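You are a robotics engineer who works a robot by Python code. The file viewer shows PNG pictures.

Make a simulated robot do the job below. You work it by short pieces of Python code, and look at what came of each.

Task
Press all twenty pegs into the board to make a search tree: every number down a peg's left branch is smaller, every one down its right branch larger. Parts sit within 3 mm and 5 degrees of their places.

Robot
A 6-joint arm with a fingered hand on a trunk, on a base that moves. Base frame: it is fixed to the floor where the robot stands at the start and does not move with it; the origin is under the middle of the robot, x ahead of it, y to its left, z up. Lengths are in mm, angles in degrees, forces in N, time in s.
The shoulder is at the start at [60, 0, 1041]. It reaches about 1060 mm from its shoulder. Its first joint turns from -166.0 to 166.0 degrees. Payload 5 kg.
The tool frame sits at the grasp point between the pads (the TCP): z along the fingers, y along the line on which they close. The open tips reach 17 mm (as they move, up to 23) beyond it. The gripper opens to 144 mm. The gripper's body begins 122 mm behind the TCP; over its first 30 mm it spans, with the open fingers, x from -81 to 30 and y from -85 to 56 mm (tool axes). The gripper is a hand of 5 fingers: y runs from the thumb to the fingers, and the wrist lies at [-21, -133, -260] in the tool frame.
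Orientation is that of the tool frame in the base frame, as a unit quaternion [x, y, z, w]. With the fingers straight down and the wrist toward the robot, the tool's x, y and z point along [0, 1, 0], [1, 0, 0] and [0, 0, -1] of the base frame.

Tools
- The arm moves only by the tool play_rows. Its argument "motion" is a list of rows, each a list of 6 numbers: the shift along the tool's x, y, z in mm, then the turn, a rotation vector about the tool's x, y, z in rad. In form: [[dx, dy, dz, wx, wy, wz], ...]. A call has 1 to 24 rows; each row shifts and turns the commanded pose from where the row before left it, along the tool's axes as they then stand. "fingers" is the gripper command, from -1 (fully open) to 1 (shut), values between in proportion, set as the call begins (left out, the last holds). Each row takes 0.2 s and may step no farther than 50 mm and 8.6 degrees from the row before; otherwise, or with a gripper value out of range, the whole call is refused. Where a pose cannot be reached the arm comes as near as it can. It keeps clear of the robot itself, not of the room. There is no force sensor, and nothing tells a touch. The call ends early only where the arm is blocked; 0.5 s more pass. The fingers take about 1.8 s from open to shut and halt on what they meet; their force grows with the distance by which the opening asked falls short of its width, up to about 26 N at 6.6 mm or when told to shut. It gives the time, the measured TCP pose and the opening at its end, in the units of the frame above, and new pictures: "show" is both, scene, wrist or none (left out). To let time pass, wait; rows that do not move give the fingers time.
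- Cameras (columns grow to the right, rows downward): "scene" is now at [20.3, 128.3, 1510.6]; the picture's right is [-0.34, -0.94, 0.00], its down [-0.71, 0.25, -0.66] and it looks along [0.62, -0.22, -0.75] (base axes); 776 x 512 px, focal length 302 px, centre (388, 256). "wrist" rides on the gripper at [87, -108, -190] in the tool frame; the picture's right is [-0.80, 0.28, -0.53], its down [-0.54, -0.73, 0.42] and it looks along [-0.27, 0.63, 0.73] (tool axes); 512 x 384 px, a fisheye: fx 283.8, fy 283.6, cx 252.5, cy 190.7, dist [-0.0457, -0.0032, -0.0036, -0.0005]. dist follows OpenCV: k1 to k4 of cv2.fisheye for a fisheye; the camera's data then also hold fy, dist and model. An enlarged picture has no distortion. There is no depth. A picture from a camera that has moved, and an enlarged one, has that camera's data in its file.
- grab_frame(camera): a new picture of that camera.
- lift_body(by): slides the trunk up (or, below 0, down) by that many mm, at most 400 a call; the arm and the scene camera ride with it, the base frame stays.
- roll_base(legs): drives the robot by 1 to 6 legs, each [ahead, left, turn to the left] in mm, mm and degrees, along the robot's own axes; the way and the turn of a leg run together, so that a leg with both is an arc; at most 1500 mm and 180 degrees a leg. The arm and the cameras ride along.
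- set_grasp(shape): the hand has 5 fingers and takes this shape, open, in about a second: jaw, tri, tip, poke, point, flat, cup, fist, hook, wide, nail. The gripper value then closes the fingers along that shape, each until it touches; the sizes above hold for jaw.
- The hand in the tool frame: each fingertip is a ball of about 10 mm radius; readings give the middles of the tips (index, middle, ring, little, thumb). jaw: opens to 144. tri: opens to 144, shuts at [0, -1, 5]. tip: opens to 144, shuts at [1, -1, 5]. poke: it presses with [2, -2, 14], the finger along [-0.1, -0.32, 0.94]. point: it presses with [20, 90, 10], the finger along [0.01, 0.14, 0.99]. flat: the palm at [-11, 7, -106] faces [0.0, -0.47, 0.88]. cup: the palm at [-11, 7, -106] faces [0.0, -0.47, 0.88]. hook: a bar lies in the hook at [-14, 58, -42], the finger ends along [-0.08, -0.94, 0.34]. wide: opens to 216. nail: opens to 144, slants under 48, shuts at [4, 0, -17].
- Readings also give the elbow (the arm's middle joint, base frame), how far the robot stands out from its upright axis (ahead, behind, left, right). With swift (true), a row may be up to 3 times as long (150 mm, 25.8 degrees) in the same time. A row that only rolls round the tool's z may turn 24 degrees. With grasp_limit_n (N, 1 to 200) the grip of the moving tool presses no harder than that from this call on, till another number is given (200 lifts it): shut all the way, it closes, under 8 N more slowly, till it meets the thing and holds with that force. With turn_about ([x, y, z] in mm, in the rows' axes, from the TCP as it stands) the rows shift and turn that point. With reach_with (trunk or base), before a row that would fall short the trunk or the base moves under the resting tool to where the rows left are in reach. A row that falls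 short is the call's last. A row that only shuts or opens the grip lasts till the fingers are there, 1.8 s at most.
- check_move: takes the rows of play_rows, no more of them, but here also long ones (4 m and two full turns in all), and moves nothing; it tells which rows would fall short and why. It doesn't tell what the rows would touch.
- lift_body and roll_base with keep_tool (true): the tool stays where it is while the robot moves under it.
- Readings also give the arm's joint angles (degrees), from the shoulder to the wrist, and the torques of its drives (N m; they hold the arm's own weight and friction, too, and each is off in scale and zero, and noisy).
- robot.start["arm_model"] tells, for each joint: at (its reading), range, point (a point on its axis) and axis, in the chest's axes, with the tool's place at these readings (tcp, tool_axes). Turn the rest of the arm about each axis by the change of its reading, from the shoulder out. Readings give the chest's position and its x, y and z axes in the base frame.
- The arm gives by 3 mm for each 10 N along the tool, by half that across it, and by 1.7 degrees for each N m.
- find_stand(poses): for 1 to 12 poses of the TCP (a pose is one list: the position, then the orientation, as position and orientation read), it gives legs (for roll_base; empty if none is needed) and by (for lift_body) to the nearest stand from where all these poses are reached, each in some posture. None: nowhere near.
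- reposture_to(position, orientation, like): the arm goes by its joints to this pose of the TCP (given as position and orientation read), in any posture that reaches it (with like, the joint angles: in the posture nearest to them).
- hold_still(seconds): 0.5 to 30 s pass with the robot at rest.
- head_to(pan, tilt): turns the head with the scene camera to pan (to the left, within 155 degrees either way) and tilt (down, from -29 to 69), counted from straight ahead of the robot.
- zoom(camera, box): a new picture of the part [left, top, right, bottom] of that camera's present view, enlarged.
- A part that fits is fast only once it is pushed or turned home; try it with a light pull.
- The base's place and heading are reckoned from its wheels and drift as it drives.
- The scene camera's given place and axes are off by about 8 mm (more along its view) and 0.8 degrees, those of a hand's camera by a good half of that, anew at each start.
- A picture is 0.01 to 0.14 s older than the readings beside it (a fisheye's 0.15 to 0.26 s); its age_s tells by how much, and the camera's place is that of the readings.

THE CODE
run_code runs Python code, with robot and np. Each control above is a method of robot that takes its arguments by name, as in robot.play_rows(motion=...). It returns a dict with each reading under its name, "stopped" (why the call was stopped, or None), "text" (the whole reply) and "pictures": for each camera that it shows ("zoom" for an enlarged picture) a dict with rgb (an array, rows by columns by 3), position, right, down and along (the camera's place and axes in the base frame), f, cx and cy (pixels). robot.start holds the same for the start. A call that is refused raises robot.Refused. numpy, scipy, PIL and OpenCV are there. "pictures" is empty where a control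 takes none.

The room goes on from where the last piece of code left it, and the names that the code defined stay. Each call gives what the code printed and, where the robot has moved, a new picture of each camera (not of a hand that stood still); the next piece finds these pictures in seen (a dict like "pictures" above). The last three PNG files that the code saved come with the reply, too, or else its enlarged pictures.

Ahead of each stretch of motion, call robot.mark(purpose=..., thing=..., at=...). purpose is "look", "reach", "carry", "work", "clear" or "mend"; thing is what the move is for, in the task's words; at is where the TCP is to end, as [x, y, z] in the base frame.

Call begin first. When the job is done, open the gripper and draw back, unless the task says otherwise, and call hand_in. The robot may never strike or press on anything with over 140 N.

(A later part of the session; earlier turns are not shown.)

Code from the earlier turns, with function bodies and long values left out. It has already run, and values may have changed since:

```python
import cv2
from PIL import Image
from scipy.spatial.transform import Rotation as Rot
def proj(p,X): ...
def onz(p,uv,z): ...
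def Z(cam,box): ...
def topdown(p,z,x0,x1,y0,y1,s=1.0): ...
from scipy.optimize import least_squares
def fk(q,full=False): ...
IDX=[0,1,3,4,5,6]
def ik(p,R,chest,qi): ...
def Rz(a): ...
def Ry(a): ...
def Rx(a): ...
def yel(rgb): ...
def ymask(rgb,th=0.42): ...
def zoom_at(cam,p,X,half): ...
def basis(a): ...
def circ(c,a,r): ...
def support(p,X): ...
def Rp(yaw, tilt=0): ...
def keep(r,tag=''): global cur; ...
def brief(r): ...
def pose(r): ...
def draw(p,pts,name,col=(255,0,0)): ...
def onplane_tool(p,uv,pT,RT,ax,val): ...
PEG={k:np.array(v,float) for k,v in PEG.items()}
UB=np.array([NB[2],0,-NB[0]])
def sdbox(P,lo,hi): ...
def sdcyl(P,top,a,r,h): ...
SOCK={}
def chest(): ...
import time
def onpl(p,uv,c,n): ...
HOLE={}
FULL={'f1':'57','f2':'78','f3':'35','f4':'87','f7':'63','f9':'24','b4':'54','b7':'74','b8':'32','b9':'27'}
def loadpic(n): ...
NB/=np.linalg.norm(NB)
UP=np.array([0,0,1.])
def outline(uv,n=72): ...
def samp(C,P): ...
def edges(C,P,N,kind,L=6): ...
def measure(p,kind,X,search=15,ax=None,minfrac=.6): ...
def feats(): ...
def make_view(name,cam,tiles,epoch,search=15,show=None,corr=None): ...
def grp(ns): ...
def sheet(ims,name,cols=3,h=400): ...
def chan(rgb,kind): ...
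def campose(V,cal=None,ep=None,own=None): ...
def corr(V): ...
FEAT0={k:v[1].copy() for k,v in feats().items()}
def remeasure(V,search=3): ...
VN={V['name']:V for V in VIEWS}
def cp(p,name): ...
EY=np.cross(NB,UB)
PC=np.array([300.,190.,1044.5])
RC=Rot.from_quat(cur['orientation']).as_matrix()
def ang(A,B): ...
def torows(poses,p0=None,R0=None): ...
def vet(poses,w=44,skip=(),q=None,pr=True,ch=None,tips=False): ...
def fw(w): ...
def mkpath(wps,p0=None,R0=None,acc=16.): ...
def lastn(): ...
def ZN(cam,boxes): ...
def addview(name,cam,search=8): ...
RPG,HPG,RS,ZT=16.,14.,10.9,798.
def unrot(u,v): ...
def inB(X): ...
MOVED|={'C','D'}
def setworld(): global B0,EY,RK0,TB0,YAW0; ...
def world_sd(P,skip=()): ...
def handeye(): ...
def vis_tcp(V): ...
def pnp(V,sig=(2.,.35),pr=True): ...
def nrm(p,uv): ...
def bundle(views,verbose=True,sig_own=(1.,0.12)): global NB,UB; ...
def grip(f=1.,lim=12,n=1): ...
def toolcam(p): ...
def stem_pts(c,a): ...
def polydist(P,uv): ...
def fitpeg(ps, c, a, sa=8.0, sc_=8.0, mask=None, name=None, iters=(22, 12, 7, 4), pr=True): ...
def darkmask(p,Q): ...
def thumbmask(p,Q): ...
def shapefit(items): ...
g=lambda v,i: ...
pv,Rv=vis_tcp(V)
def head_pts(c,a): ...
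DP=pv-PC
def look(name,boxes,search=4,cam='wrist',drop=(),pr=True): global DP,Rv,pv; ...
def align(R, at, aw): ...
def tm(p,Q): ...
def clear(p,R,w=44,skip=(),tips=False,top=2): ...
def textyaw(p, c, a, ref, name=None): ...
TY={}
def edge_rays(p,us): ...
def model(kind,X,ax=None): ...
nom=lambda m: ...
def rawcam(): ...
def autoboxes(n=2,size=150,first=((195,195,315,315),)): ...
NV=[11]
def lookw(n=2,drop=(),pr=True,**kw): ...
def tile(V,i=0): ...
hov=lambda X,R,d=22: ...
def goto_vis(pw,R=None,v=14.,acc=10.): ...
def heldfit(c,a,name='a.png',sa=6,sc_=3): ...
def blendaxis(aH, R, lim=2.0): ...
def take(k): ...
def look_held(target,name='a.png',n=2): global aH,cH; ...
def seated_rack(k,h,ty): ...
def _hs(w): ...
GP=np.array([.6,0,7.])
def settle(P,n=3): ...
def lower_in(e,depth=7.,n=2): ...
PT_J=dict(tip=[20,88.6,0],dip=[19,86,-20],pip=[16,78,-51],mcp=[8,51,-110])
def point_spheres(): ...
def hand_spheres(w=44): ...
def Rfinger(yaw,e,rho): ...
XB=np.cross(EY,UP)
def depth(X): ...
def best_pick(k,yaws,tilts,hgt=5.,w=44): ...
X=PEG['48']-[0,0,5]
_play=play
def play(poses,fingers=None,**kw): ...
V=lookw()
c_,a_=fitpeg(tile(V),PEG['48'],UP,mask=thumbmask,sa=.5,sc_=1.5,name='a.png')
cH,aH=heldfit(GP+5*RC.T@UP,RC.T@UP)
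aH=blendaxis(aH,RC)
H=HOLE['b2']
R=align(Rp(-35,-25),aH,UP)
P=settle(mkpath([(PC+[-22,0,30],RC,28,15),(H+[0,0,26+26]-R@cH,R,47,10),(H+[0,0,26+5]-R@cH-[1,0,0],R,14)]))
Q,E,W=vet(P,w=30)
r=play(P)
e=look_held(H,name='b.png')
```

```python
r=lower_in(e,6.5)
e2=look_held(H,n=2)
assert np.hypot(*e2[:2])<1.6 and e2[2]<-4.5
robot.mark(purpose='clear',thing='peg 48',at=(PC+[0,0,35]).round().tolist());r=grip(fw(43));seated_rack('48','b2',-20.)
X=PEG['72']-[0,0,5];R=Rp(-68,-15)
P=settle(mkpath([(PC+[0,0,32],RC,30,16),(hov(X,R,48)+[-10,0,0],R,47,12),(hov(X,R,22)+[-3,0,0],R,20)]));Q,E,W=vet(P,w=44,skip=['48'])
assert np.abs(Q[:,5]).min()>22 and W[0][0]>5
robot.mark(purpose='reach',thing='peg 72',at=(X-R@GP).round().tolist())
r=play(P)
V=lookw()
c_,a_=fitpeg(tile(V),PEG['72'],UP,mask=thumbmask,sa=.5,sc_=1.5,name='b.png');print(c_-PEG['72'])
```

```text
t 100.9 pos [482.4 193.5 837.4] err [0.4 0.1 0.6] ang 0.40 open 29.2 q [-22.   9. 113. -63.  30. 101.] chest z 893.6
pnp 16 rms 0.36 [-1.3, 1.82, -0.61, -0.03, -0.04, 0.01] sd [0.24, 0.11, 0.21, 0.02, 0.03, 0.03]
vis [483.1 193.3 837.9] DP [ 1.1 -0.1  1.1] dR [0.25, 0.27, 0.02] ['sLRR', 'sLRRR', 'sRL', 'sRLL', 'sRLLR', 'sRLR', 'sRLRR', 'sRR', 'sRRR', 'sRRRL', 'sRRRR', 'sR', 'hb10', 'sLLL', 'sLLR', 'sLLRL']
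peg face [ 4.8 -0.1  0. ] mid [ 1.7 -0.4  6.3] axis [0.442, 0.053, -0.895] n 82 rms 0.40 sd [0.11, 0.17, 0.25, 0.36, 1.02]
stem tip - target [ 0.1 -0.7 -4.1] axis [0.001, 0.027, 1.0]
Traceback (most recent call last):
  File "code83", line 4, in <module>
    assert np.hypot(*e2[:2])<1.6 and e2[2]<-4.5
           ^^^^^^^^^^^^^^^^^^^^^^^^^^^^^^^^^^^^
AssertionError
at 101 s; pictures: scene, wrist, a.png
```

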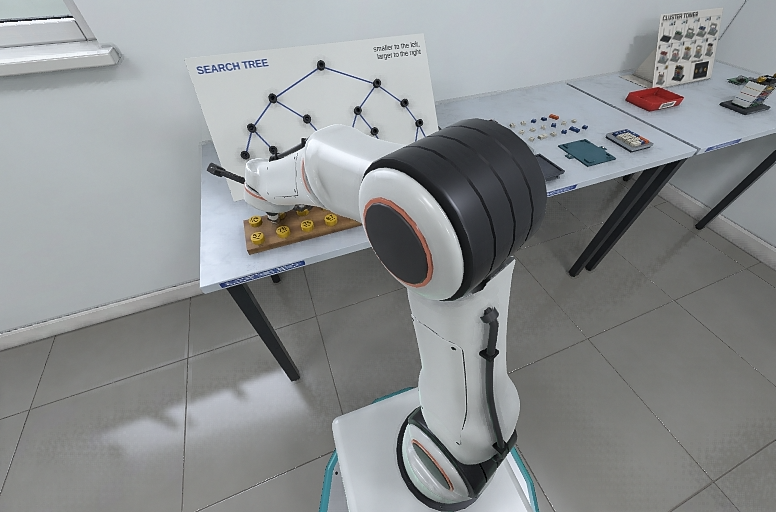

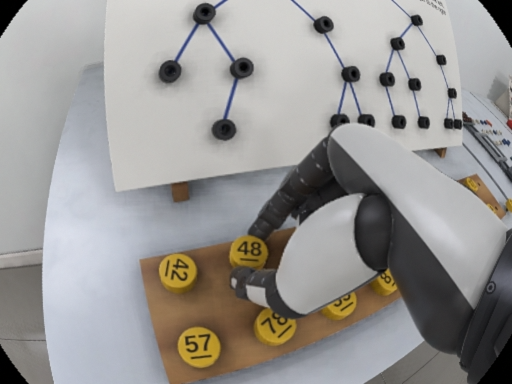

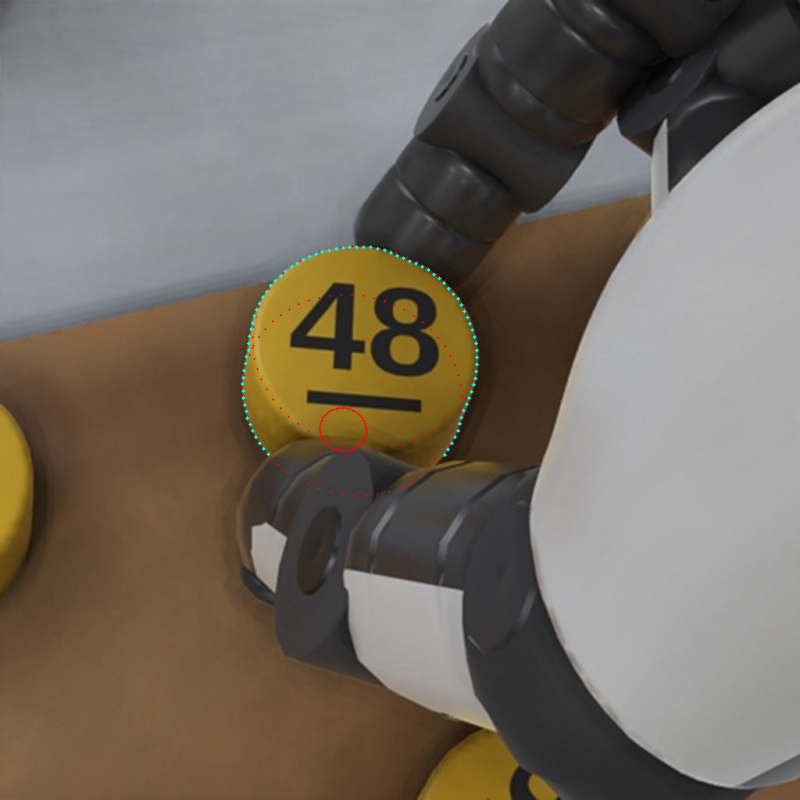

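```python
robot.mark(purpose='clear',thing='peg 48',at=(PC+[0,0,35]).round().tolist());r=grip(fw(43));seated_rack('48','b2',-20.)
z=Z('wrist',[200,200,305,305]);c_,a_=fitpeg(toolcam(z),Rv.T@(PEG['48']-pv),Rv.T@UP,mask=thumbmask,name='a.png',sa=5,sc_=4);print('48 face off seat',pv+Rv@c_-PEG['48'],Rv@a_)
assert (pv+Rv@c_-PEG['48'])[2]<3
X=PEG['72']-[0,0,5];R=Rp(-68,-15)
P=settle(mkpath([(PC+[0,0,32],RC,30,16),(hov(X,R,48)+[-10,0,0],R,47,12),(hov(X,R,22)+[-3,0,0],R,20)]));Q,E,W=vet(P,w=44,skip=['48'])
assert np.abs(Q[:,5]).min()>22 and W[0][0]>5
robot.mark(purpose='reach',thing='peg 72',at=(X-R@GP).round().tolist())
r=play(P)
V=lookw()
c_,a_=fitpeg(tile(V),PEG['72'],UP,mask=thumbmask,sa=.5,sc_=1.5,name='b.png');print(c_-PEG['72'])
```

```text
t 102.4 open 46.1 tips [0.7, 31.0, 4.5] [1.0, -33.0, 4.3] err [ 4.  -1.2  1.1] None
peg face [ 1.2 -1.6  6.9] mid [-1.8 -2.1 13.2] axis [0.425, 0.074, -0.902] n 74 rms 0.28 sd [0.14, 0.22, 0.34, 0.46, 1.36]
48 face off seat [-0.8  0.3 -0.1] [ 0. -0.  1.]
12 rows; ik err 0.0 max dq [3. 3. 5. 4. 7. 6.] min|J6| 30 end [ -9.  21.  90. -59.  62.  86.] 
   clear [(12.2, '72', 'tip', 8), (16.6, '78', 'tip', 0), (20.4, '21', 'tip', 3), (22.9, '54', 'tip', 4)]
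t 105.0 pos [543.   -5.  848.5] err [ 1.3 -0.4 -1.3] ang 0.16 open 45.1 q [ -9.  21.  90. -59.  62.  86.] chest z 894.0
pnp 11 rms 0.15 [1.62, 0.54, -0.23, -0.0, 0.08, -0.01] sd [0.33, 0.12, 0.3, 0.04, 0.09, 0.03]
vis [544.9  -5.1 847.2] DP [ 3.2 -0.5 -2.6] dR [0.2, 0.15, 0.0] ['p72', 'sLRR', 'sLRRL', 'sLRRR', 'sRLLR', 'sRLL', 'sRLR', 'sRLRR', 'sRRR', 'sRRRL', 'sRRRR']
peg face [546.8  -3.6 826.5] mid [546.8  -3.6 819.5] axis [0.0, -0.002, 1.0] n 74 rms 0.35 sd [0.04, 0.17, 0.32, 0.35, 0.48]
[-0.1  0.1  0.3]
at 105 s; pictures: scene, wrist, a.png, b.png
```

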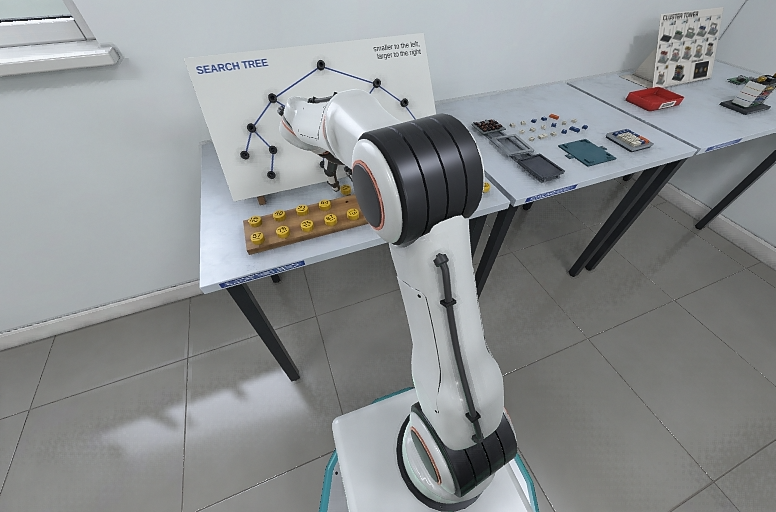

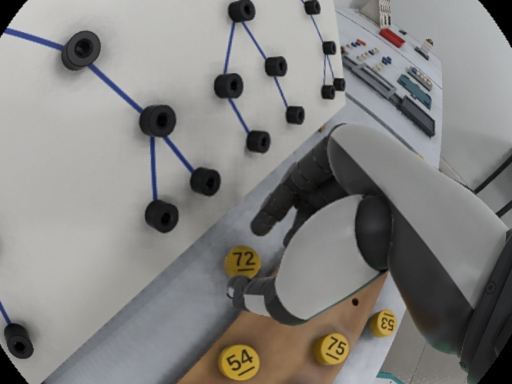

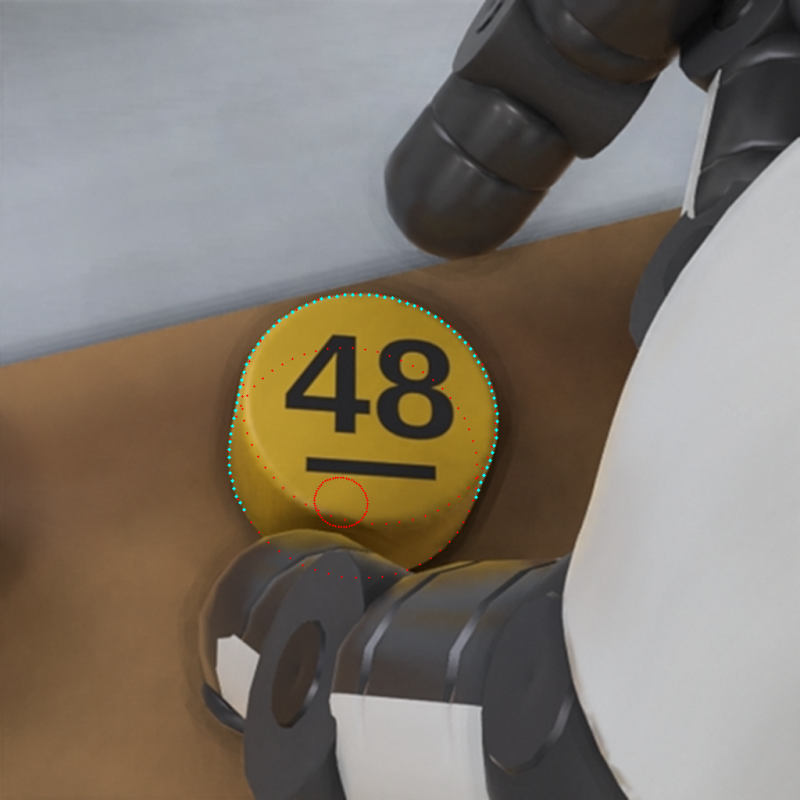

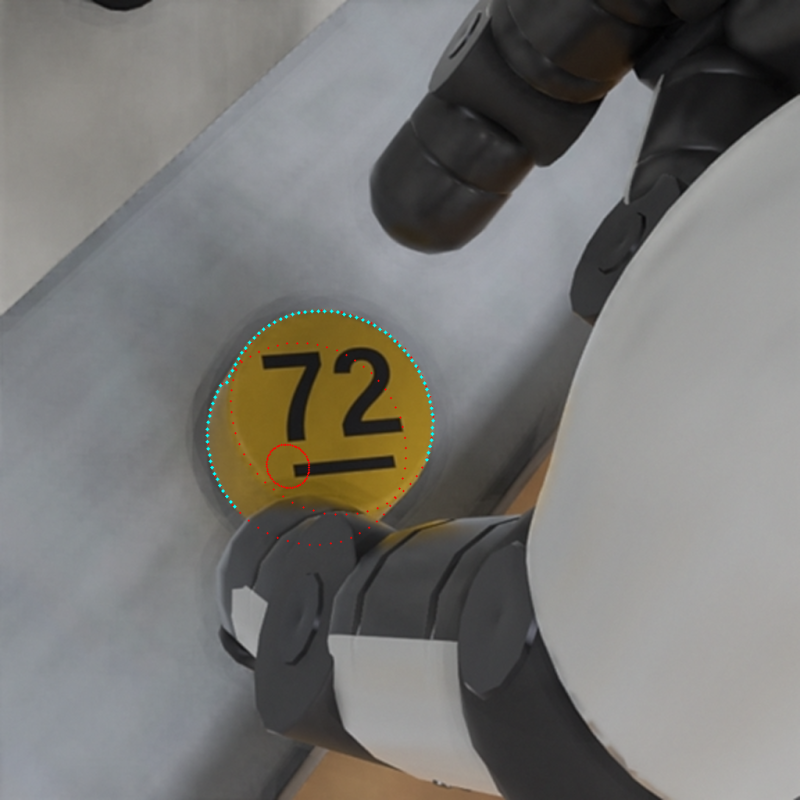

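```python
X=PEG['72']-[0,0,4.2]
r=play(mkpath([(X-Rv@GP-DP,RC,12)],acc=10))
r=grip()
cH,aH=heldfit(GP+4.2*RC.T@UP,RC.T@UP);print('tilt',np.degrees(np.arccos(aH@RC.T@UP)))
assert 22<r['opening']<33
take('72');aH=blendaxis(aH,RC);H=HOLE['b6']
R=align(Rp(-45,-15),aH,UP);print(clear(H+[0,0,19]-R@cH,R,43,top=3))
P=settle(mkpath([(PC+[-5,0,34],RC,28,15),(H+[0,0,26+22]-R@cH,R,40,9),(H+[0,0,26+5]-R@cH-[1,0,0],R,14)]));Q,E,W=vet(P,w=30)
assert np.abs(Q[:,5]).min()>22 and W[0][0]>5
robot.mark(purpose='carry',thing='peg 72, out of the way into the rack',at=(H+[0,0,18]-R@cH).round().tolist())
r=play(P)
e=look_held(H,name='b.png')
```

```text
t 106.0 pos [542.1  -5.2 829.6] err [ 0.6 -1.1 -1.5] ang 0.16 open 45.1 q [ -9.  22.  92. -59.  60.  89.] chest z 894.1
t 107.7 open 28.1 tips [1.1, 23.4, 4.3] [0.2, -23.1, 3.6] err [ 0.6 -0.9 -1.7] None
peg face [2.7 1.2 3.2] mid [ 1.1  0.7 10. ] axis [0.238, 0.075, -0.968] n 78 rms 0.50 sd [0.11, 0.15, 0.26, 0.44, 1.1]
tilt 4.449780719870106
[(14.5, 'rack', 'idx'), (18.7, '74', 'iDIP'), (26.7, '75', 'tIP')]
10 rows; ik err 0.0 max dq [3. 4. 6. 4. 8. 6.] min|J6| 34 end [  1.   7. 110. -48.  34.  68.] 
   clear [(24.8, '74', 'tip', 6), (25.7, 'rack', 'idx', 6), (30.1, 'board', 'tip', 0), (35.4, '54', 'tIP', 0)]
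t 109.8 pos [489.9 -57.5 850.5] err [ 0.4 -0.7 -1. ] ang 0.30 open 28.0 q [  1.   8. 109. -47.  34.  67.] chest z 894.1
pnp 8 rms 0.69 [1.21, -0.04, -1.11, 0.18, -0.08, 0.15] sd [0.68, 0.54, 0.51, 0.11, 0.18, 0.09]
vis [492.2 -57.3 851.2] DP [ 2.7 -0.6 -0.3] dR [0.29, 0.14, 0.07] ['sLRR', 'sLRRL', 'sLRRR', 'sRLL', 'sRLLR', 'hb5', 'p54', 'p75']
peg face [2.5 1.2 2.9] mid [0.8 0.6 9.7] axis [0.24, 0.082, -0.967] n 76 rms 0.42 sd [0.11, 0.15, 0.25, 0.41, 0.9]
stem tip - target [ 1.1 -0.3  5. ] axis [0.013, -0.015, 1.0]
at 110 s; pictures: scene, wrist, a.png, b.png
```

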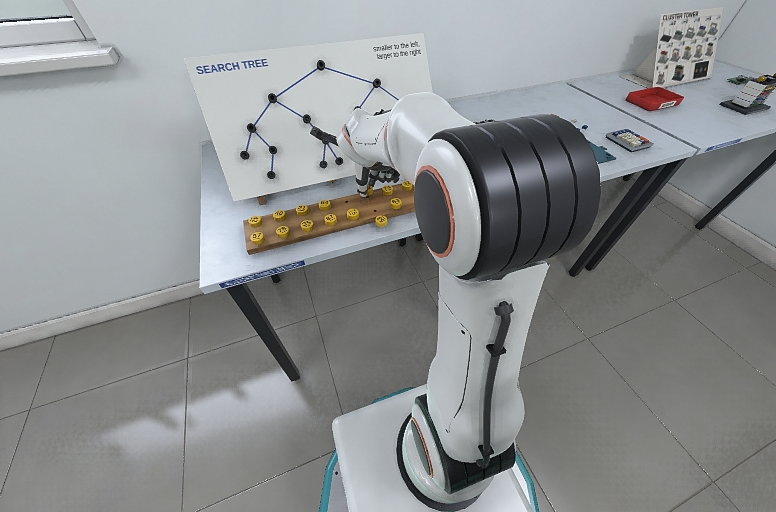

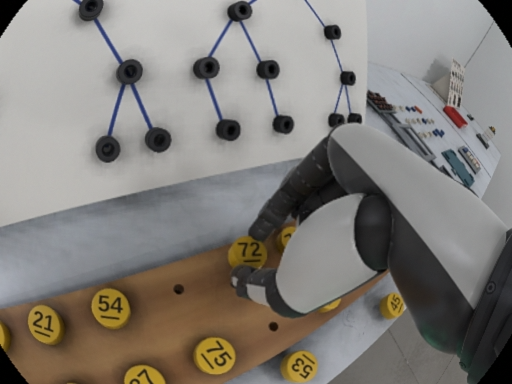

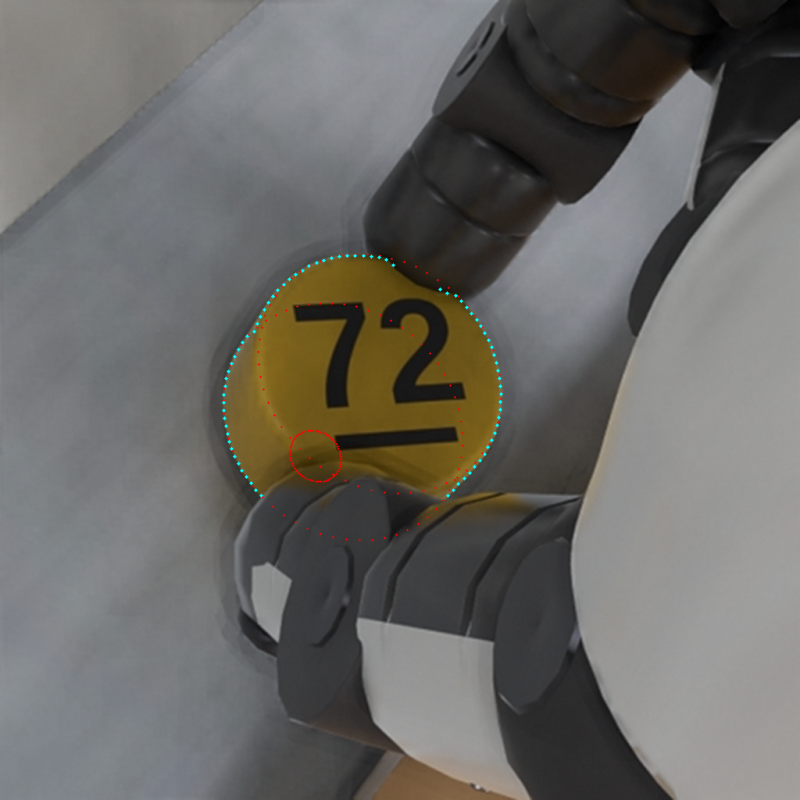

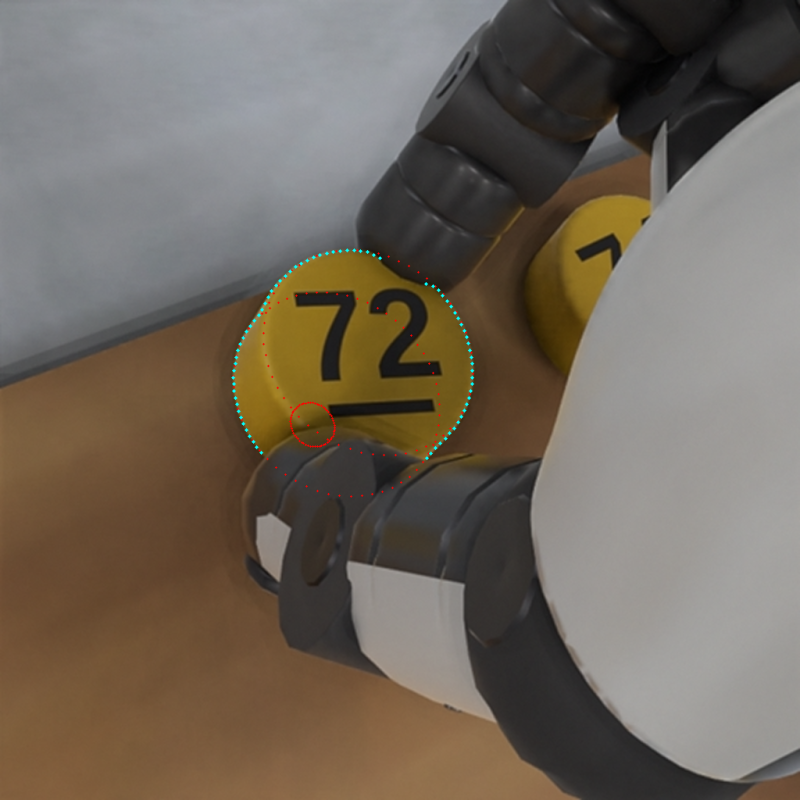

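```python
for k in('75','21','42','48'):FEAT0.pop('p'+k,None)
def seated_rack(k,h,ty):
    PEG[k]=HOLE[h]+[0,0,14.1];FULL[h]=k;TY[k]=ty;FEAT0.pop('p'+k,None);MOVED.discard(k)
V=VN['W%d'%NV[0]];pnp(V);pv,Rv=vis_tcp(V);DP=pv-PC;e=pv+Rv@(cH-26*aH)-H;print(e)
r=lower_in(e,8)
e2=look_held(H,n=2)
assert np.hypot(*e2[:2])<1.6 and e2[2]<-4
robot.mark(purpose='clear',thing='peg 72',at=(PC+[0,0,35]).round().tolist());r=grip(fw(43));seated_rack('72','b6',-16.)
z=Z('wrist',[200,200,305,305]);c_,a_=fitpeg(toolcam(z),Rv.T@(PEG['72']-pv),Rv.T@UP,mask=thumbmask,name='a.png',sa=5,sc_=4);print('face off seat',pv+Rv@c_-PEG['72'],Rv@a_)
```

```text
pnp 7 rms 0.21 [1.32, 0.49, -1.18, 0.11, -0.08, 0.06] sd [0.69, 0.57, 0.54, 0.11, 0.18, 0.1]
[ 1.  -0.2  5.1]
t 111.2 pos [487.2 -58.2 837.3] err [-1.3 -1.7 -1.1] ang 0.30 open 28.0 q [  1.   8. 110. -49.  33.  70.] chest z 894.1
pnp 12 rms 0.15 [1.68, 1.71, -0.16, -0.01, -0.14, -0.01] sd [0.27, 0.17, 0.36, 0.03, 0.08, 0.04]
vis [489.9 -57.8 837.3] DP [ 1.4 -1.2 -1.1] dR [0.2, 0.17, -0.08] ['sLRR', 'sLRRL', 'sLRRR', 'sRLL', 'sRLLR', 'sRL', 'sRLR', 'sRLRR', 'sRR', 'sRRR', 'sRRRL', 'sRRRR']
peg face [2.6 1.  2.7] mid [1.2 0.5 9.5] axis [0.207, 0.08, -0.975] n 78 rms 0.51 sd [0.11, 0.15, 0.26, 0.42, 0.86]
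stem tip - target [-0.6 -0.  -8.7] axis [-0.012, -0.037, 0.999]
t 112.7 open 45.8 tips [0.5, 32.0, 6.2] [0.1, -35.2, 3.6] err [-0.2 -2.5 -0.8] None
peg face [3.2 1.1 6.5] mid [ 1.6  0.5 13.2] axis [0.236, 0.092, -0.967] n 83 rms 0.22 sd [0.11, 0.15, 0.26, 0.43, 0.86]
face off seat [ 0.4 -0.2 -0.3] [ 0. -0.  1.]
at 113 s; pictures: scene, wrist, a.png
```

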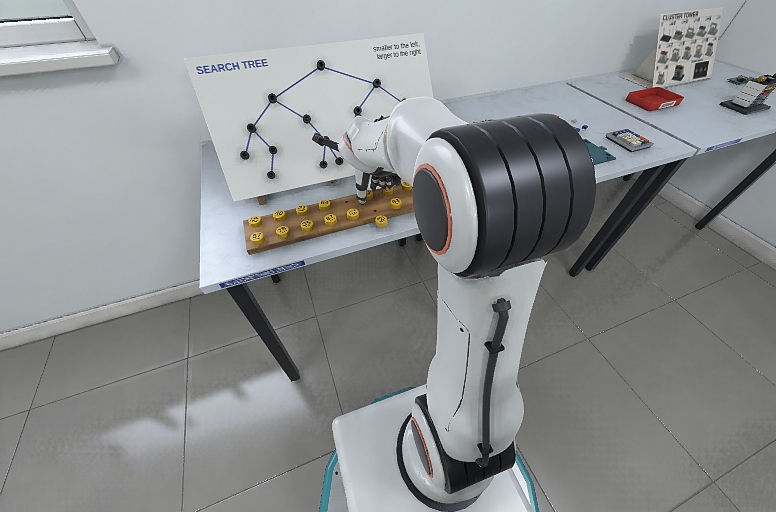

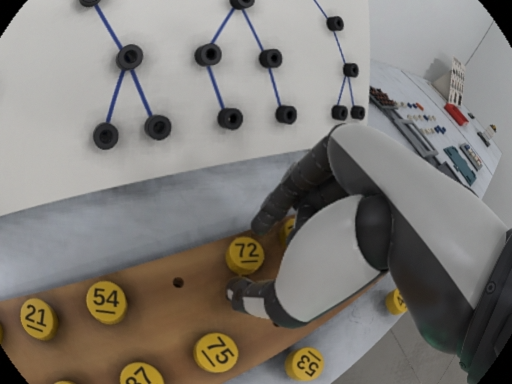

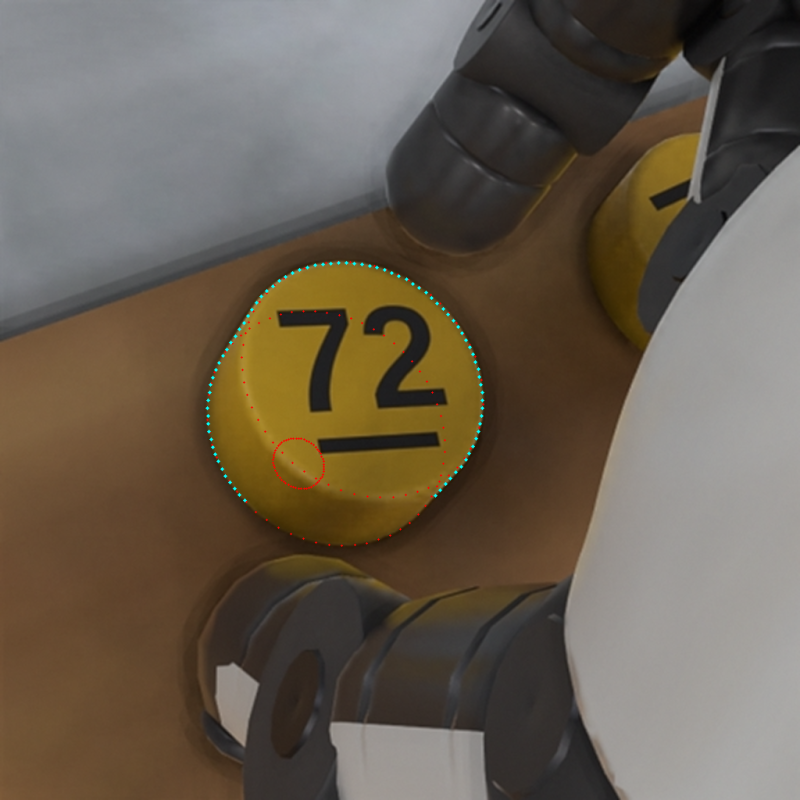

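```python
# fast closed-form check of the wrist for the J6>0 posture
WR=np.array([-21.,-133,-260])
def Rins(gam,tilt=0):
    return np.array([EY,UB,-NB]).T@Rot.from_euler('z',-gam,degrees=True).as_matrix()@Ry(-tilt)
print(Rins(-45)[:,1])
def iks(p,R,ch):
    w=p+R@WR-(ch+[60,0,0]);az=np.degrees(np.arctan2(w[1],w[0]));best=None
    for s in([-az,20,0,105,-90,50,60],[-az,20,0,105,90,50,-60]):
        q,e=ik(p,R,ch,s)
        if e<1 and q[5]>0:return q
    return None
def okq(q):return q is not None and q[5]>20 and abs(q[4])<157 and abs(q[6])<165 and 28<q[3]<143
SHAPE='point'
t0=time.time()
for bx,by,bz in[(-200,-150,893),(-170,-150,893),(-170,-150,820),(-170,-220,850),(-170,-280,893)]:
    ch=np.array([bx,by,bz*1.]);print(ch)
    for k in 'CD':
        o=[]
        for dep,yaw in[(40,-27),(36,-35),(30,-45),(20,-52)]:
            X=PEG[k]+XB*(dep-depth(PEG[k]))+EY*22;X[2]=ZT+11.5;R=Rfinger(yaw,3,30);q=iks(X-R@PT_J['tip'],R,ch);o.append(None if q is None else q[[3,4,5,6]].round().astype(int).tolist())
        print('  ',k,o)
    print('  ',{k:[g_ for g_ in(-75,-50,-25,0,25) if okq(iks(SOCK[k]+NB*20,Rins(g_),ch))] for k in('LLL','LLRL','L','LRRR','T','RLRR','RRRR')})
    print('  ',{k:[y for y in(-95,-70,-45,-20,5,30,60) if okq(iks(PEG[k]+[0,0,3],Rp(y,-10),ch))] for k in('42','57','75','53','63','27','45','83')})
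SHAPE='tip';print(time.time()-t0)
```

```text
[ 0.4 -0.7  0.6]
[-200. -150.  893.]
   C [[111, -150, 49, 21], [106, -136, 56, 9], [98, -124, 66, -3], [93, -118, 74, -10]]
   D [[117, 160, 43, 57], None, [116, -155, 49, 25], [114, -143, 55, 15]]
   {'LLL': [-75, -50, -25, 0], 'LLRL': [-75, -50, -25, 0], 'L': [-75, -50, -25, 0], 'LRRR': [-75, -50, -25], 'T': [-75, -50, -25], 'RLRR': [], 'RRRR': []}
   {'42': [-70, -45, -20, 5, 30, 60], '57': [-70, -45, -20, 5, 30, 60], '75': [-95, -70, -45, -20, 5, 30, 60], '53': [-95, -70, -45, -20, 5, 30, 60], '63': [-95, -70, -45, -20, 5, 30, 60], '27': [-95, -70, -45, -20, 5, 30, 60], '45': [-95, -70, -45, -20, 5, 30, 60], '83': [-95, -70, -45, -20, 5, 30, 60]}
[-170. -150.  893.]
   C [[116, -150, 51, 21], [111, -137, 58, 10], [104, -124, 68, -2], [98, -119, 76, -9]]
   D [[123, 159, 46, 56], None, [121, -157, 51, 26], [119, -144, 56, 16]]
   {'LLL': [-75, -50, -25, 0], 'LLRL': [-75, -50, -25, 0], 'L': [-75, -50, -25, 0], 'LRRR': [-75, -50, -25], 'T': [-75, -50, -25], 'RLRR': [], 'RRRR': []}
   {'42': [-70, -45, -20, 5, 30, 60], '57': [-95, -70, -45, -20, 5, 30, 60], '75': [-95, -70, -45, -20, 5, 30, 60], '53': [-95, -70, -45, -20, 5, 30, 60], '63': [-95, -70, -45, -20, 5, 30, 60], '27': [-95, -70, -45, -20, 5, 30, 60], '45': [-95, -70, -45, -20, 5, 30, 60], '83': [-95, -70, -45, -20, 5, 30, 60]}
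[-170. -150.  820.]
   C [[114, -140, 44, 12], [109, -128, 53, 0], [102, -118, 66, -11], [96, -114, 75, -17]]
   D [[120, 159, 34, 63], None, [119, -146, 42, 18], [117, -134, 50, 7]]
   {'LLL': [-75, -50, -25, 0, 25], 'LLRL': [-75, -50, -25, 0], 'L': [-50, -25, 0], 'LRRR': [-75, -50, -25], 'T': [-75, -50, -25], 'RLRR': [-75, -50], 'RRRR': [-75]}
   {'42': [-70, -45, -20, 5, 30, 60], '57': [-70, -45, -20, 5, 30, 60], '75': [-95, -70, -45, -20, 5, 30, 60], '53': [-95, -70, -45, -20, 5, 30, 60], '63': [-95, -70, -45, -20, 5, 30, 60], '27': [-95, -70, -45, -20, 5, 30, 60], '45': [-95, -70, -45, -20, 5, 30, 60], '83': [-95, -70, -45, -20, 5, 30, 60]}
[-170. -220.  850.]
   C [[108, -135, 50, 8], [102, -125, 59, -3], [93, -116, 71, -13], [87, -113, 80, -20]]
   D [None, [122, -162, 42, 30], [118, -141, 51, 13], [115, -131, 58, 4]]
   {'LLL': [-50, -25, 0, 25], 'LLRL': [-75, -50, -25, 0], 'L': [-50, -25, 0], 'LRRR': [-75, -50, -25], 'T': [-50, -25, 0], 'RLRR': [-75, -50], 'RRRR': []}
   {'42': [-45, -20, 5, 30, 60], '57': [-70, -45, -20, 5, 30, 60], '75': [-95, -70, -45, -20, 5, 30, 60], '53': [-95, -70, -45, -20, 5, 30, 60], '63': [-95, -70, -45, -20, 5, 30, 60], '27': [-95, -70, -45, -20, 5, 30, 60], '45': [-95, -70, -45, -20, 5, 30, 60], '83': [-95, -70, -45, -20, 5, 30, 60]}
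[-170. -280.  893.]
   C [[102, -133, 56, 6], [95, -124, 64, -4], [84, -116, 75, -15], [76, -112, 84, -22]]
   D [None, [121, -157, 51, 26], [116, -139, 59, 12], [112, -130, 65, 4]]
   {'LLL': [-25, 0, 25], 'LLRL': [-75, -50, -25, 0, 25], 'L': [-50, -25, 0, 25], 'LRRR': [-75, -50, -25], 'T': [-50, -25, 0], 'RLRR': [-75, -50], 'RRRR': []}
   {'42': [-20, 5, 30, 60], '57': [-45, -20, 5, 30, 60], '75': [-95, -70, -45, -20, 5, 30, 60], '53': [-95, -70, -45, -20, 5, 30, 60], '63': [-95, -70, -45, -20, 5, 30, 60], '27': [-95, -70, -45, -20, 5, 30, 60], '45': [-95, -70, -45, -20, 5, 30, 60], '83': [-95, -70, -45, -20, 5, 30, 60]}
25.635960578918457
at 113 s; pictures: none, as the robot has not moved
```

```python
def ikn(p,R,ch):
    w=p+R@WR-(ch+[60,0,0]);az=np.degrees(np.arctan2(w[1],w[0]))
    for s in([-az,20,0,105,70,-50,-90],[-az,20,0,105,-70,-50,40],[-az,20,0,105,130,-50,-100]):
        q,e=ik(p,R,ch,s)
        if e<1 and q[5]<0:return q
    return None
def okn(q):return q is not None and q[5]<-20 and abs(q[4])<157 and abs(q[6])<165 and 28<q[3]<143
f3=lambda q:None if q is None else q[[3,4,5,6]].round().astype(int).tolist()
for ch in(chest(),chest()+[0,0,100]):
    print(ch)
    print('  ',{k:[g_ for g_ in(-75,-50,-25,0,25,50) if okn(ikn(SOCK[k]+NB*20,Rins(g_),ch))] for k in('LLL','LLRL','L','LRRR','T','R','RLRR','RRRR')})
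    print('  ',{k:[y for y in(-120,-95,-70,-45,-20,5,30,60) if okn(ikn(PEG[k]+[0,0,3],Rp(y,-5),ch))] for k in('42','57','75','53','63','27','45','83')})
    print('  ',[f3(ikn(PEG[k]+[0,0,3],Rp(-45,0),ch)) for k in('57','75','27')],[f3(ikn(SOCK[k]+NB*20,Rins(-45),ch)) for k in('LLL','T','LRRR','R','RRRR')])
```

```text
[-202.9    0.8  894.1]
   {'LLL': [-75, -50, -25, 0, 25, 50], 'LLRL': [-75, -50, -25, 0, 25, 50], 'L': [-75, -50, -25, 0, 25, 50], 'LRRR': [-75, -50, -25, 0, 25, 50], 'T': [-75, -50, -25, 25, 50], 'R': [-75, -50, -25, 0, 25, 50], 'RLRR': [-75, -50, -25, 0, 25, 50], 'RRRR': [-75, -50, -25, 0, 25, 50]}
   {'42': [30, 60], '57': [-120, -20, 30, 60], '75': [-45, 5, 30, 60], '53': [-70, -45, 5, 30, 60], '63': [-70, -45, 5, 30, 60], '27': [5, 30, 60], '45': [-70, 5, 30, 60], '83': [-20, 5, 30]}
   [[90, 163, -81, -60], [109, 154, -57, -86], [91, 164, -44, -123]] [[93, 96, -68, -2], [73, 93, -33, -37], [118, 59, -56, 21], [85, 54, -21, -5], [106, 4, -41, 51]]
[-202.9    0.8  994.1]
   {'LLL': [-75, -50, -25, 0, 25, 50], 'LLRL': [-75, -50, -25, 0, 25, 50], 'L': [-75, -50, -25, 0, 25, 50], 'LRRR': [-75, -50, -25, 0, 25, 50], 'T': [-75, -50, -25, 0, 25, 50], 'R': [-75, -50, -25, 0, 25, 50], 'RLRR': [-75, -50, -25, 0, 25, 50], 'RRRR': [-75, -50, -25, 0, 25, 50]}
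   {'42': [-45, -20, 30, 60], '57': [-120, -45, -20, 30, 60], '75': [-70, -45, 30, 60], '53': [-70, -45, 5, 30, 60], '63': [-70, -45, 5, 30, 60], '27': [-95, -70, -45, -20, 5, 30, 60], '45': [-95, -70, 5, 30, 60], '83': [-95, -70, -20, 5, 30]}
   [[96, 155, -70, -55], [115, 141, -46, -75], [97, 151, -32, -115]] [[95, 91, -72, 11], [83, 74, -37, -12], [118, 56, -67, 35], [92, 39, -32, 18], [106, 9, -54, 53]]
at 113 s; pictures: none, as the robot has not moved
```

```python
def jway(qa,qb,ch=None,n=None,v=47.,bump=None):
    ch=chest() if ch is None else ch;n=n or int(max(4,np.abs(qb-qa).max()/6));W=[]
    for t in np.linspace(0,1,n+1)[1:]:
        T=fk(qa+(qb-qa)*t);W.append([T[:3,3]+ch,T[:3,:3],v,30])
    return W
def hybrid(pa,qa,pb,qb,ch=None,v=47.,arc=np.zeros(3),n=None):
    # wrist joints run straight in joint space, the TCP on a line (plus an arc); the first three joints follow
    ch=chest() if ch is None else ch;n=n or int(max(6,np.abs(qb-qa).max()/6));W=[];q=qa.copy()
    for t in np.linspace(0,1,n+1)[1:]:
        p=pa+(pb-pa)*t+np.array(arc)*4*t*(1-t);w=(qa+(qb-qa)*t)[4:]
        def f(x):return fk(np.r_[x[0],x[1],0,x[2],w])[:3,3]+ch-p
        s=least_squares(f,q[[0,1,3]]);q=np.r_[s.x[0],s.x[1],0,s.x[2],w];W.append([p,fk(q)[:3,:3],v,30,q.copy()])
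    return W
q_now=np.array(cur['joint angles'],float)
pa=PC+[0,0,60];qa,_=ik(pa,RC,chest(),q_now)
Rpre=Rfinger(-27,10,33);tip_pre=np.array([555.,88,ZT+50]);pb=tip_pre-Rpre@PT_J['tip'];qb=ikn(pb,Rpre,chest());print(qa.round(),qb.round(),pb)
W=hybrid(pa,qa,pb,qb,arc=[-30,0,45])
print(np.array([w[4][IDX] for w in W]).round()[::3])
P=mkpath([(pa,RC,30,25)]+[w[:4] for w in W]);Q,E,Wc=vet(P,w=44,skip=['72']);print(Q[:,IDX].round())
print(robot.check_move(motion=torows(P)[:24])['text'])
```

```text
[  1.   5.   0. 106. -44.  40.  60.] [ -14.    5.    0.  126.   46.  -30. -140.] [519.2  36.  915.3]
[[   2.    4.  106.  -41.   38.   54.]
 [   2.    1.  108.  -33.   32.   35.]
 [   3.   -2.  111.  -25.   25.   17.]
 [   2.   -4.  114.  -17.   19.   -1.]
 [   2.   -6.  117.   -8.   13.  -19.]
 [   0.   -8.  120.   -0.    6.  -37.]
 [  -2.   -8.  123.    8.   -0.  -55.]
 [  -4.   -8.  125.   16.   -7.  -73.]
 [  -7.   -6.  127.   24.  -13.  -92.]
 [ -10.   -3.  127.   32.  -19. -110.]
 [ -13.    1.  127.   41.  -26. -128.]]
24 rows; ik err 0.0 max dq [ 2.  2.  2. 12.  4. 18.] min|J6| 0 end [ -14.    5.  126.   46.  -30. -140.] 
   clear [(23.3, '74', 'tip', 0), (28.7, 'rack', 'idx', 0), (30.0, '75', 'tip', 0), (38.6, '21', 'idx', 23)]
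[[   1.    8.  110.  -49.   33.   70.]
 [   1.    7.  109.  -48.   34.   68.]
 [   1.    6.  107.  -45.   38.   63.]
 [   1.    4.  106.  -42.   39.   55.]
 [   2.    2.  107.  -38.   35.   46.]
 [   2.    1.  108.  -33.   32.   36.]
 [   3.   -1.  110.  -29.   28.   26.]
 [   3.   -2.  111.  -24.   25.   16.]
 [   3.   -4.  113.  -20.   21.    6.]
 [   2.   -5.  114.  -16.   18.   -3.]
 [   2.   -6.  116.  -11.   15.  -13.]
 [   1.   -7.  118.   -7.   11.  -23.]
 [   0.   -8.  119.   -2.    7.  -33.]
 [  -0.   -8.  121.    2.    4.  -43.]
 [  -2.   -8.  122.    1.    0.  -47.]
 [  -3.   -8.  124.   13.   -3.  -65.]
 [  -4.   -8.  125.   17.   -7.  -75.]
 [  -6.   -7.  126.   21.  -10.  -85.]
 [  -7.   -6.  127.   26.  -14.  -95.]
 [  -9.   -4.  127.   30.  -17. -105.]
 [ -10.   -2.  127.   35.  -21. -114.]
 [ -12.    0.  127.   39.  -24. -124.]
 [ -13.    2.  127.   43.  -27. -132.]
 [ -14.    4.  126.   45.  -29. -138.]
 [ -14.    5.  126.   46.  -30. -140.]]
every row is in reach
fingertips at the last pose, as now bent (base frame): [[540.0, 54.0, 896.0], [463.0, 78.0, 926.0], [458.0, 90.0, 949.0], [456.0, 102.0, 963.0], [506.0, 9.0, 933.0]]
at 113 s; pictures: scene, wrist
```

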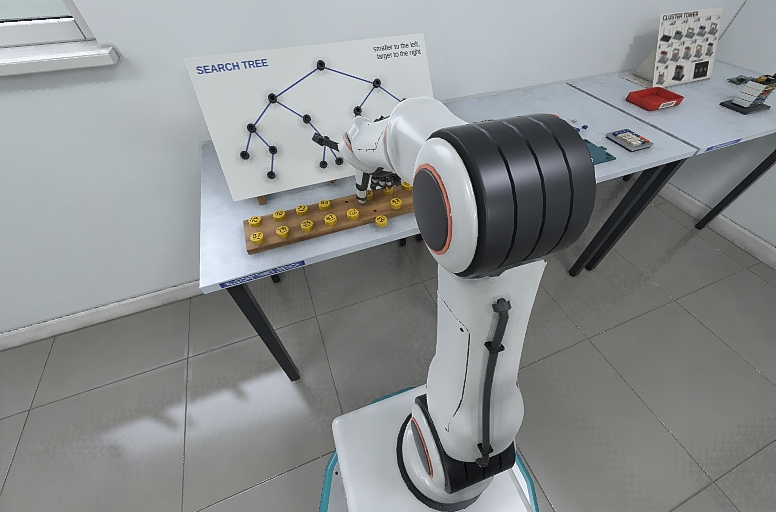

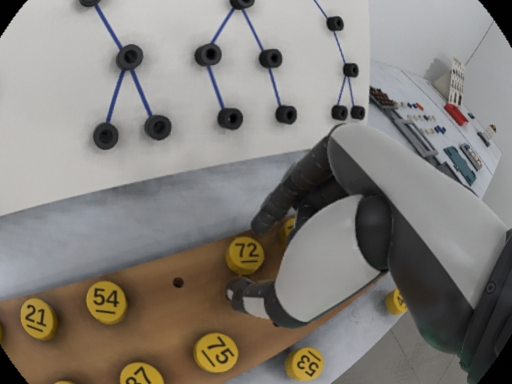

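```python
SHAPE='point';print(clear(pb,Rpre,top=3));SHAPE='tip'
robot.mark(purpose='reach',thing='peg hidden under the middle of the board',at=pb.round().tolist())
r=play(P)
r=keep(robot.set_grasp(shape='point'));SHAPE='point';print(r['text'])
```

```text
[(20.3, '21', 'idx3'), (26.4, 'board', 'tip'), (28.9, '54', 'idx2')]
t 118.0 pos [519.2  35.  912.5] err [ 0.  -1.  -2.8] ang 0.28 open 44.6 q [ -14.    5.  126.   45.  -30. -139.] chest z 894.1
time_s: 119.6
position: [519.8, 35.9, 911.2]
orientation: [0.005, 0.707, -0.393, 0.588]
opening: 0.3
shape: point
fingertips: [[20.4, 90.8, -0.7], [-14.3, -12.1, -73.8], [-35.1, -14.6, -85.9], [-53.2, -15.1, -88.9], [25.7, 46.2, -37.8]]
joint angles: [-14.3, 4.6, 0.0, 126.2, 45.0, -29.6, -139.4]
joint torques: [-0.41, -20.25, 0.24, -14.76, -0.6, -2.53, 0.02]
elbow: [-78.9, 18.1, 1242.5]
trunk travel left (down, up): [-300.0, 290.0]
robot x, y, heading: [-202.0, 1.8, -0.1]
stands out: [774.0, 319.0, 319.0, 319.0]
chest position: [-203.8, 1.9, 893.9]
chest axes: [[1.0, -0.002, -0.0008], [0.002, 1.0, -0.0008], [0.0008, 0.0008, 1.0]]
head pan, tilt: [-19.8, 49.0]
at 120 s; pictures: scene, wrist
```

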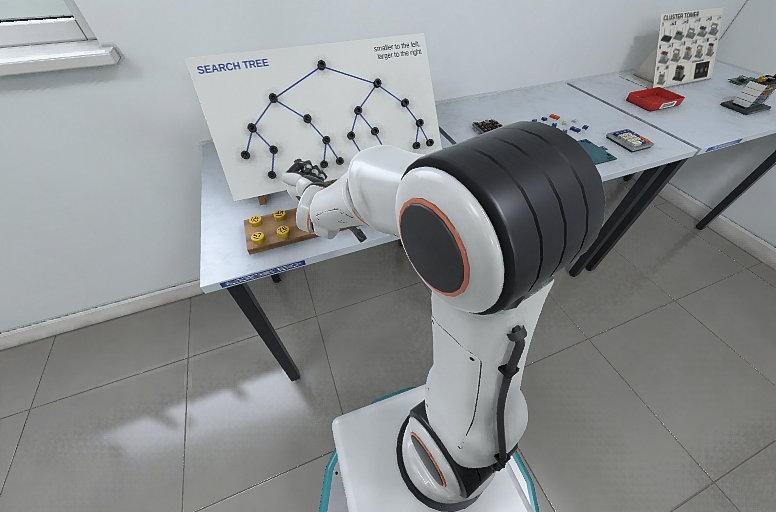

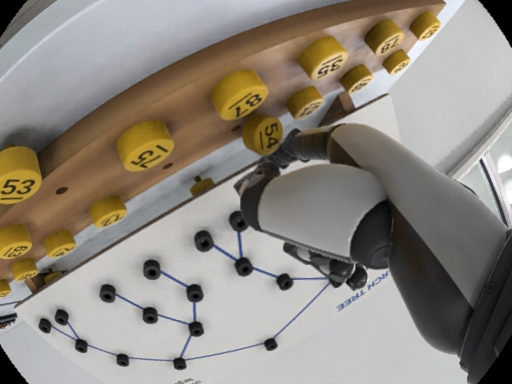

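```python
NV[0]+=1;V=look('W%d'%NV[0],[[215,95,345,215],[80,120,240,280],[90,220,290,380],[270,20,430,130]],drop=['pC','pD'])
V2=look('S12',[[270,145,375,250],[235,55,440,160]],cam='scene')
def upimg(p):
    # turn a picture so that the world's up is up
    a=np.degrees(np.arctan2(p['right'][2],-p['down'][2]));return a
def view_up(p,im=None,s=2):
    im=p['rgb'] if im is None else im
    return Image.fromarray(im).resize((im.shape[1]*s,im.shape[0]*s),Image.BICUBIC).rotate(upimg(p),Image.BICUBIC)
def overlay(p,pts,rs,gam=.7):
    im=(255*(p['rgb']/255.)**gam).astype(np.uint8)
    for x,r_ in zip(pts,rs):
        c=proj(p,x)[0];cv2.circle(im,(int(c[0]),int(c[1])),int(r_*p['f']/((x-p['position'])@p['along'])),(255,0,0),1)
    return im
J=np.array([PT_J[k] for k in('dip','pip','mcp')]+[cur['fingertips'][0],cur['fingertips'][4]])@Rv.T+pv
Image.fromarray(overlay(tile(V),J,[9.7,10.3,12.5,9.5,11])).resize((1024,1024),Image.BICUBIC).save('a.png')
Image.fromarray(overlay(tile(V2),J,[9.7,10.3,12.5,9.5,11])).resize((1552,1024),Image.BICUBIC).save('b.png')
```

```text
pnp 15 rms 0.34 [1.57, -1.37, -1.55, -0.05, -0.04, 0.13] sd [0.2, 0.19, 0.23, 0.02, 0.03, 0.03]
vis [519.7  34.1 912.2] DP [ 0.5 -1.9 -3.2] dR [0.24, 0.03, 0.21] ['sLRRR', 'sRLLR', 'hb5', 'p75', 'p72', 'sLR', 'sLRR', 'sLRRL', 'sT', 'sRL', 'sRLL', 'sRLR', 'sRLRR', 'sRR', 'sRRR', 'sR', 'p35', 'p21', 'p42', 'p48']
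pnp 20 rms 0.34 [0.1, 0.18, -0.08, -0.01, 0.01, 0.0] sd [0.44, 0.81, 1.03, 0.02, 0.06, 0.04]
at 120 s; pictures: a.png, b.png
```

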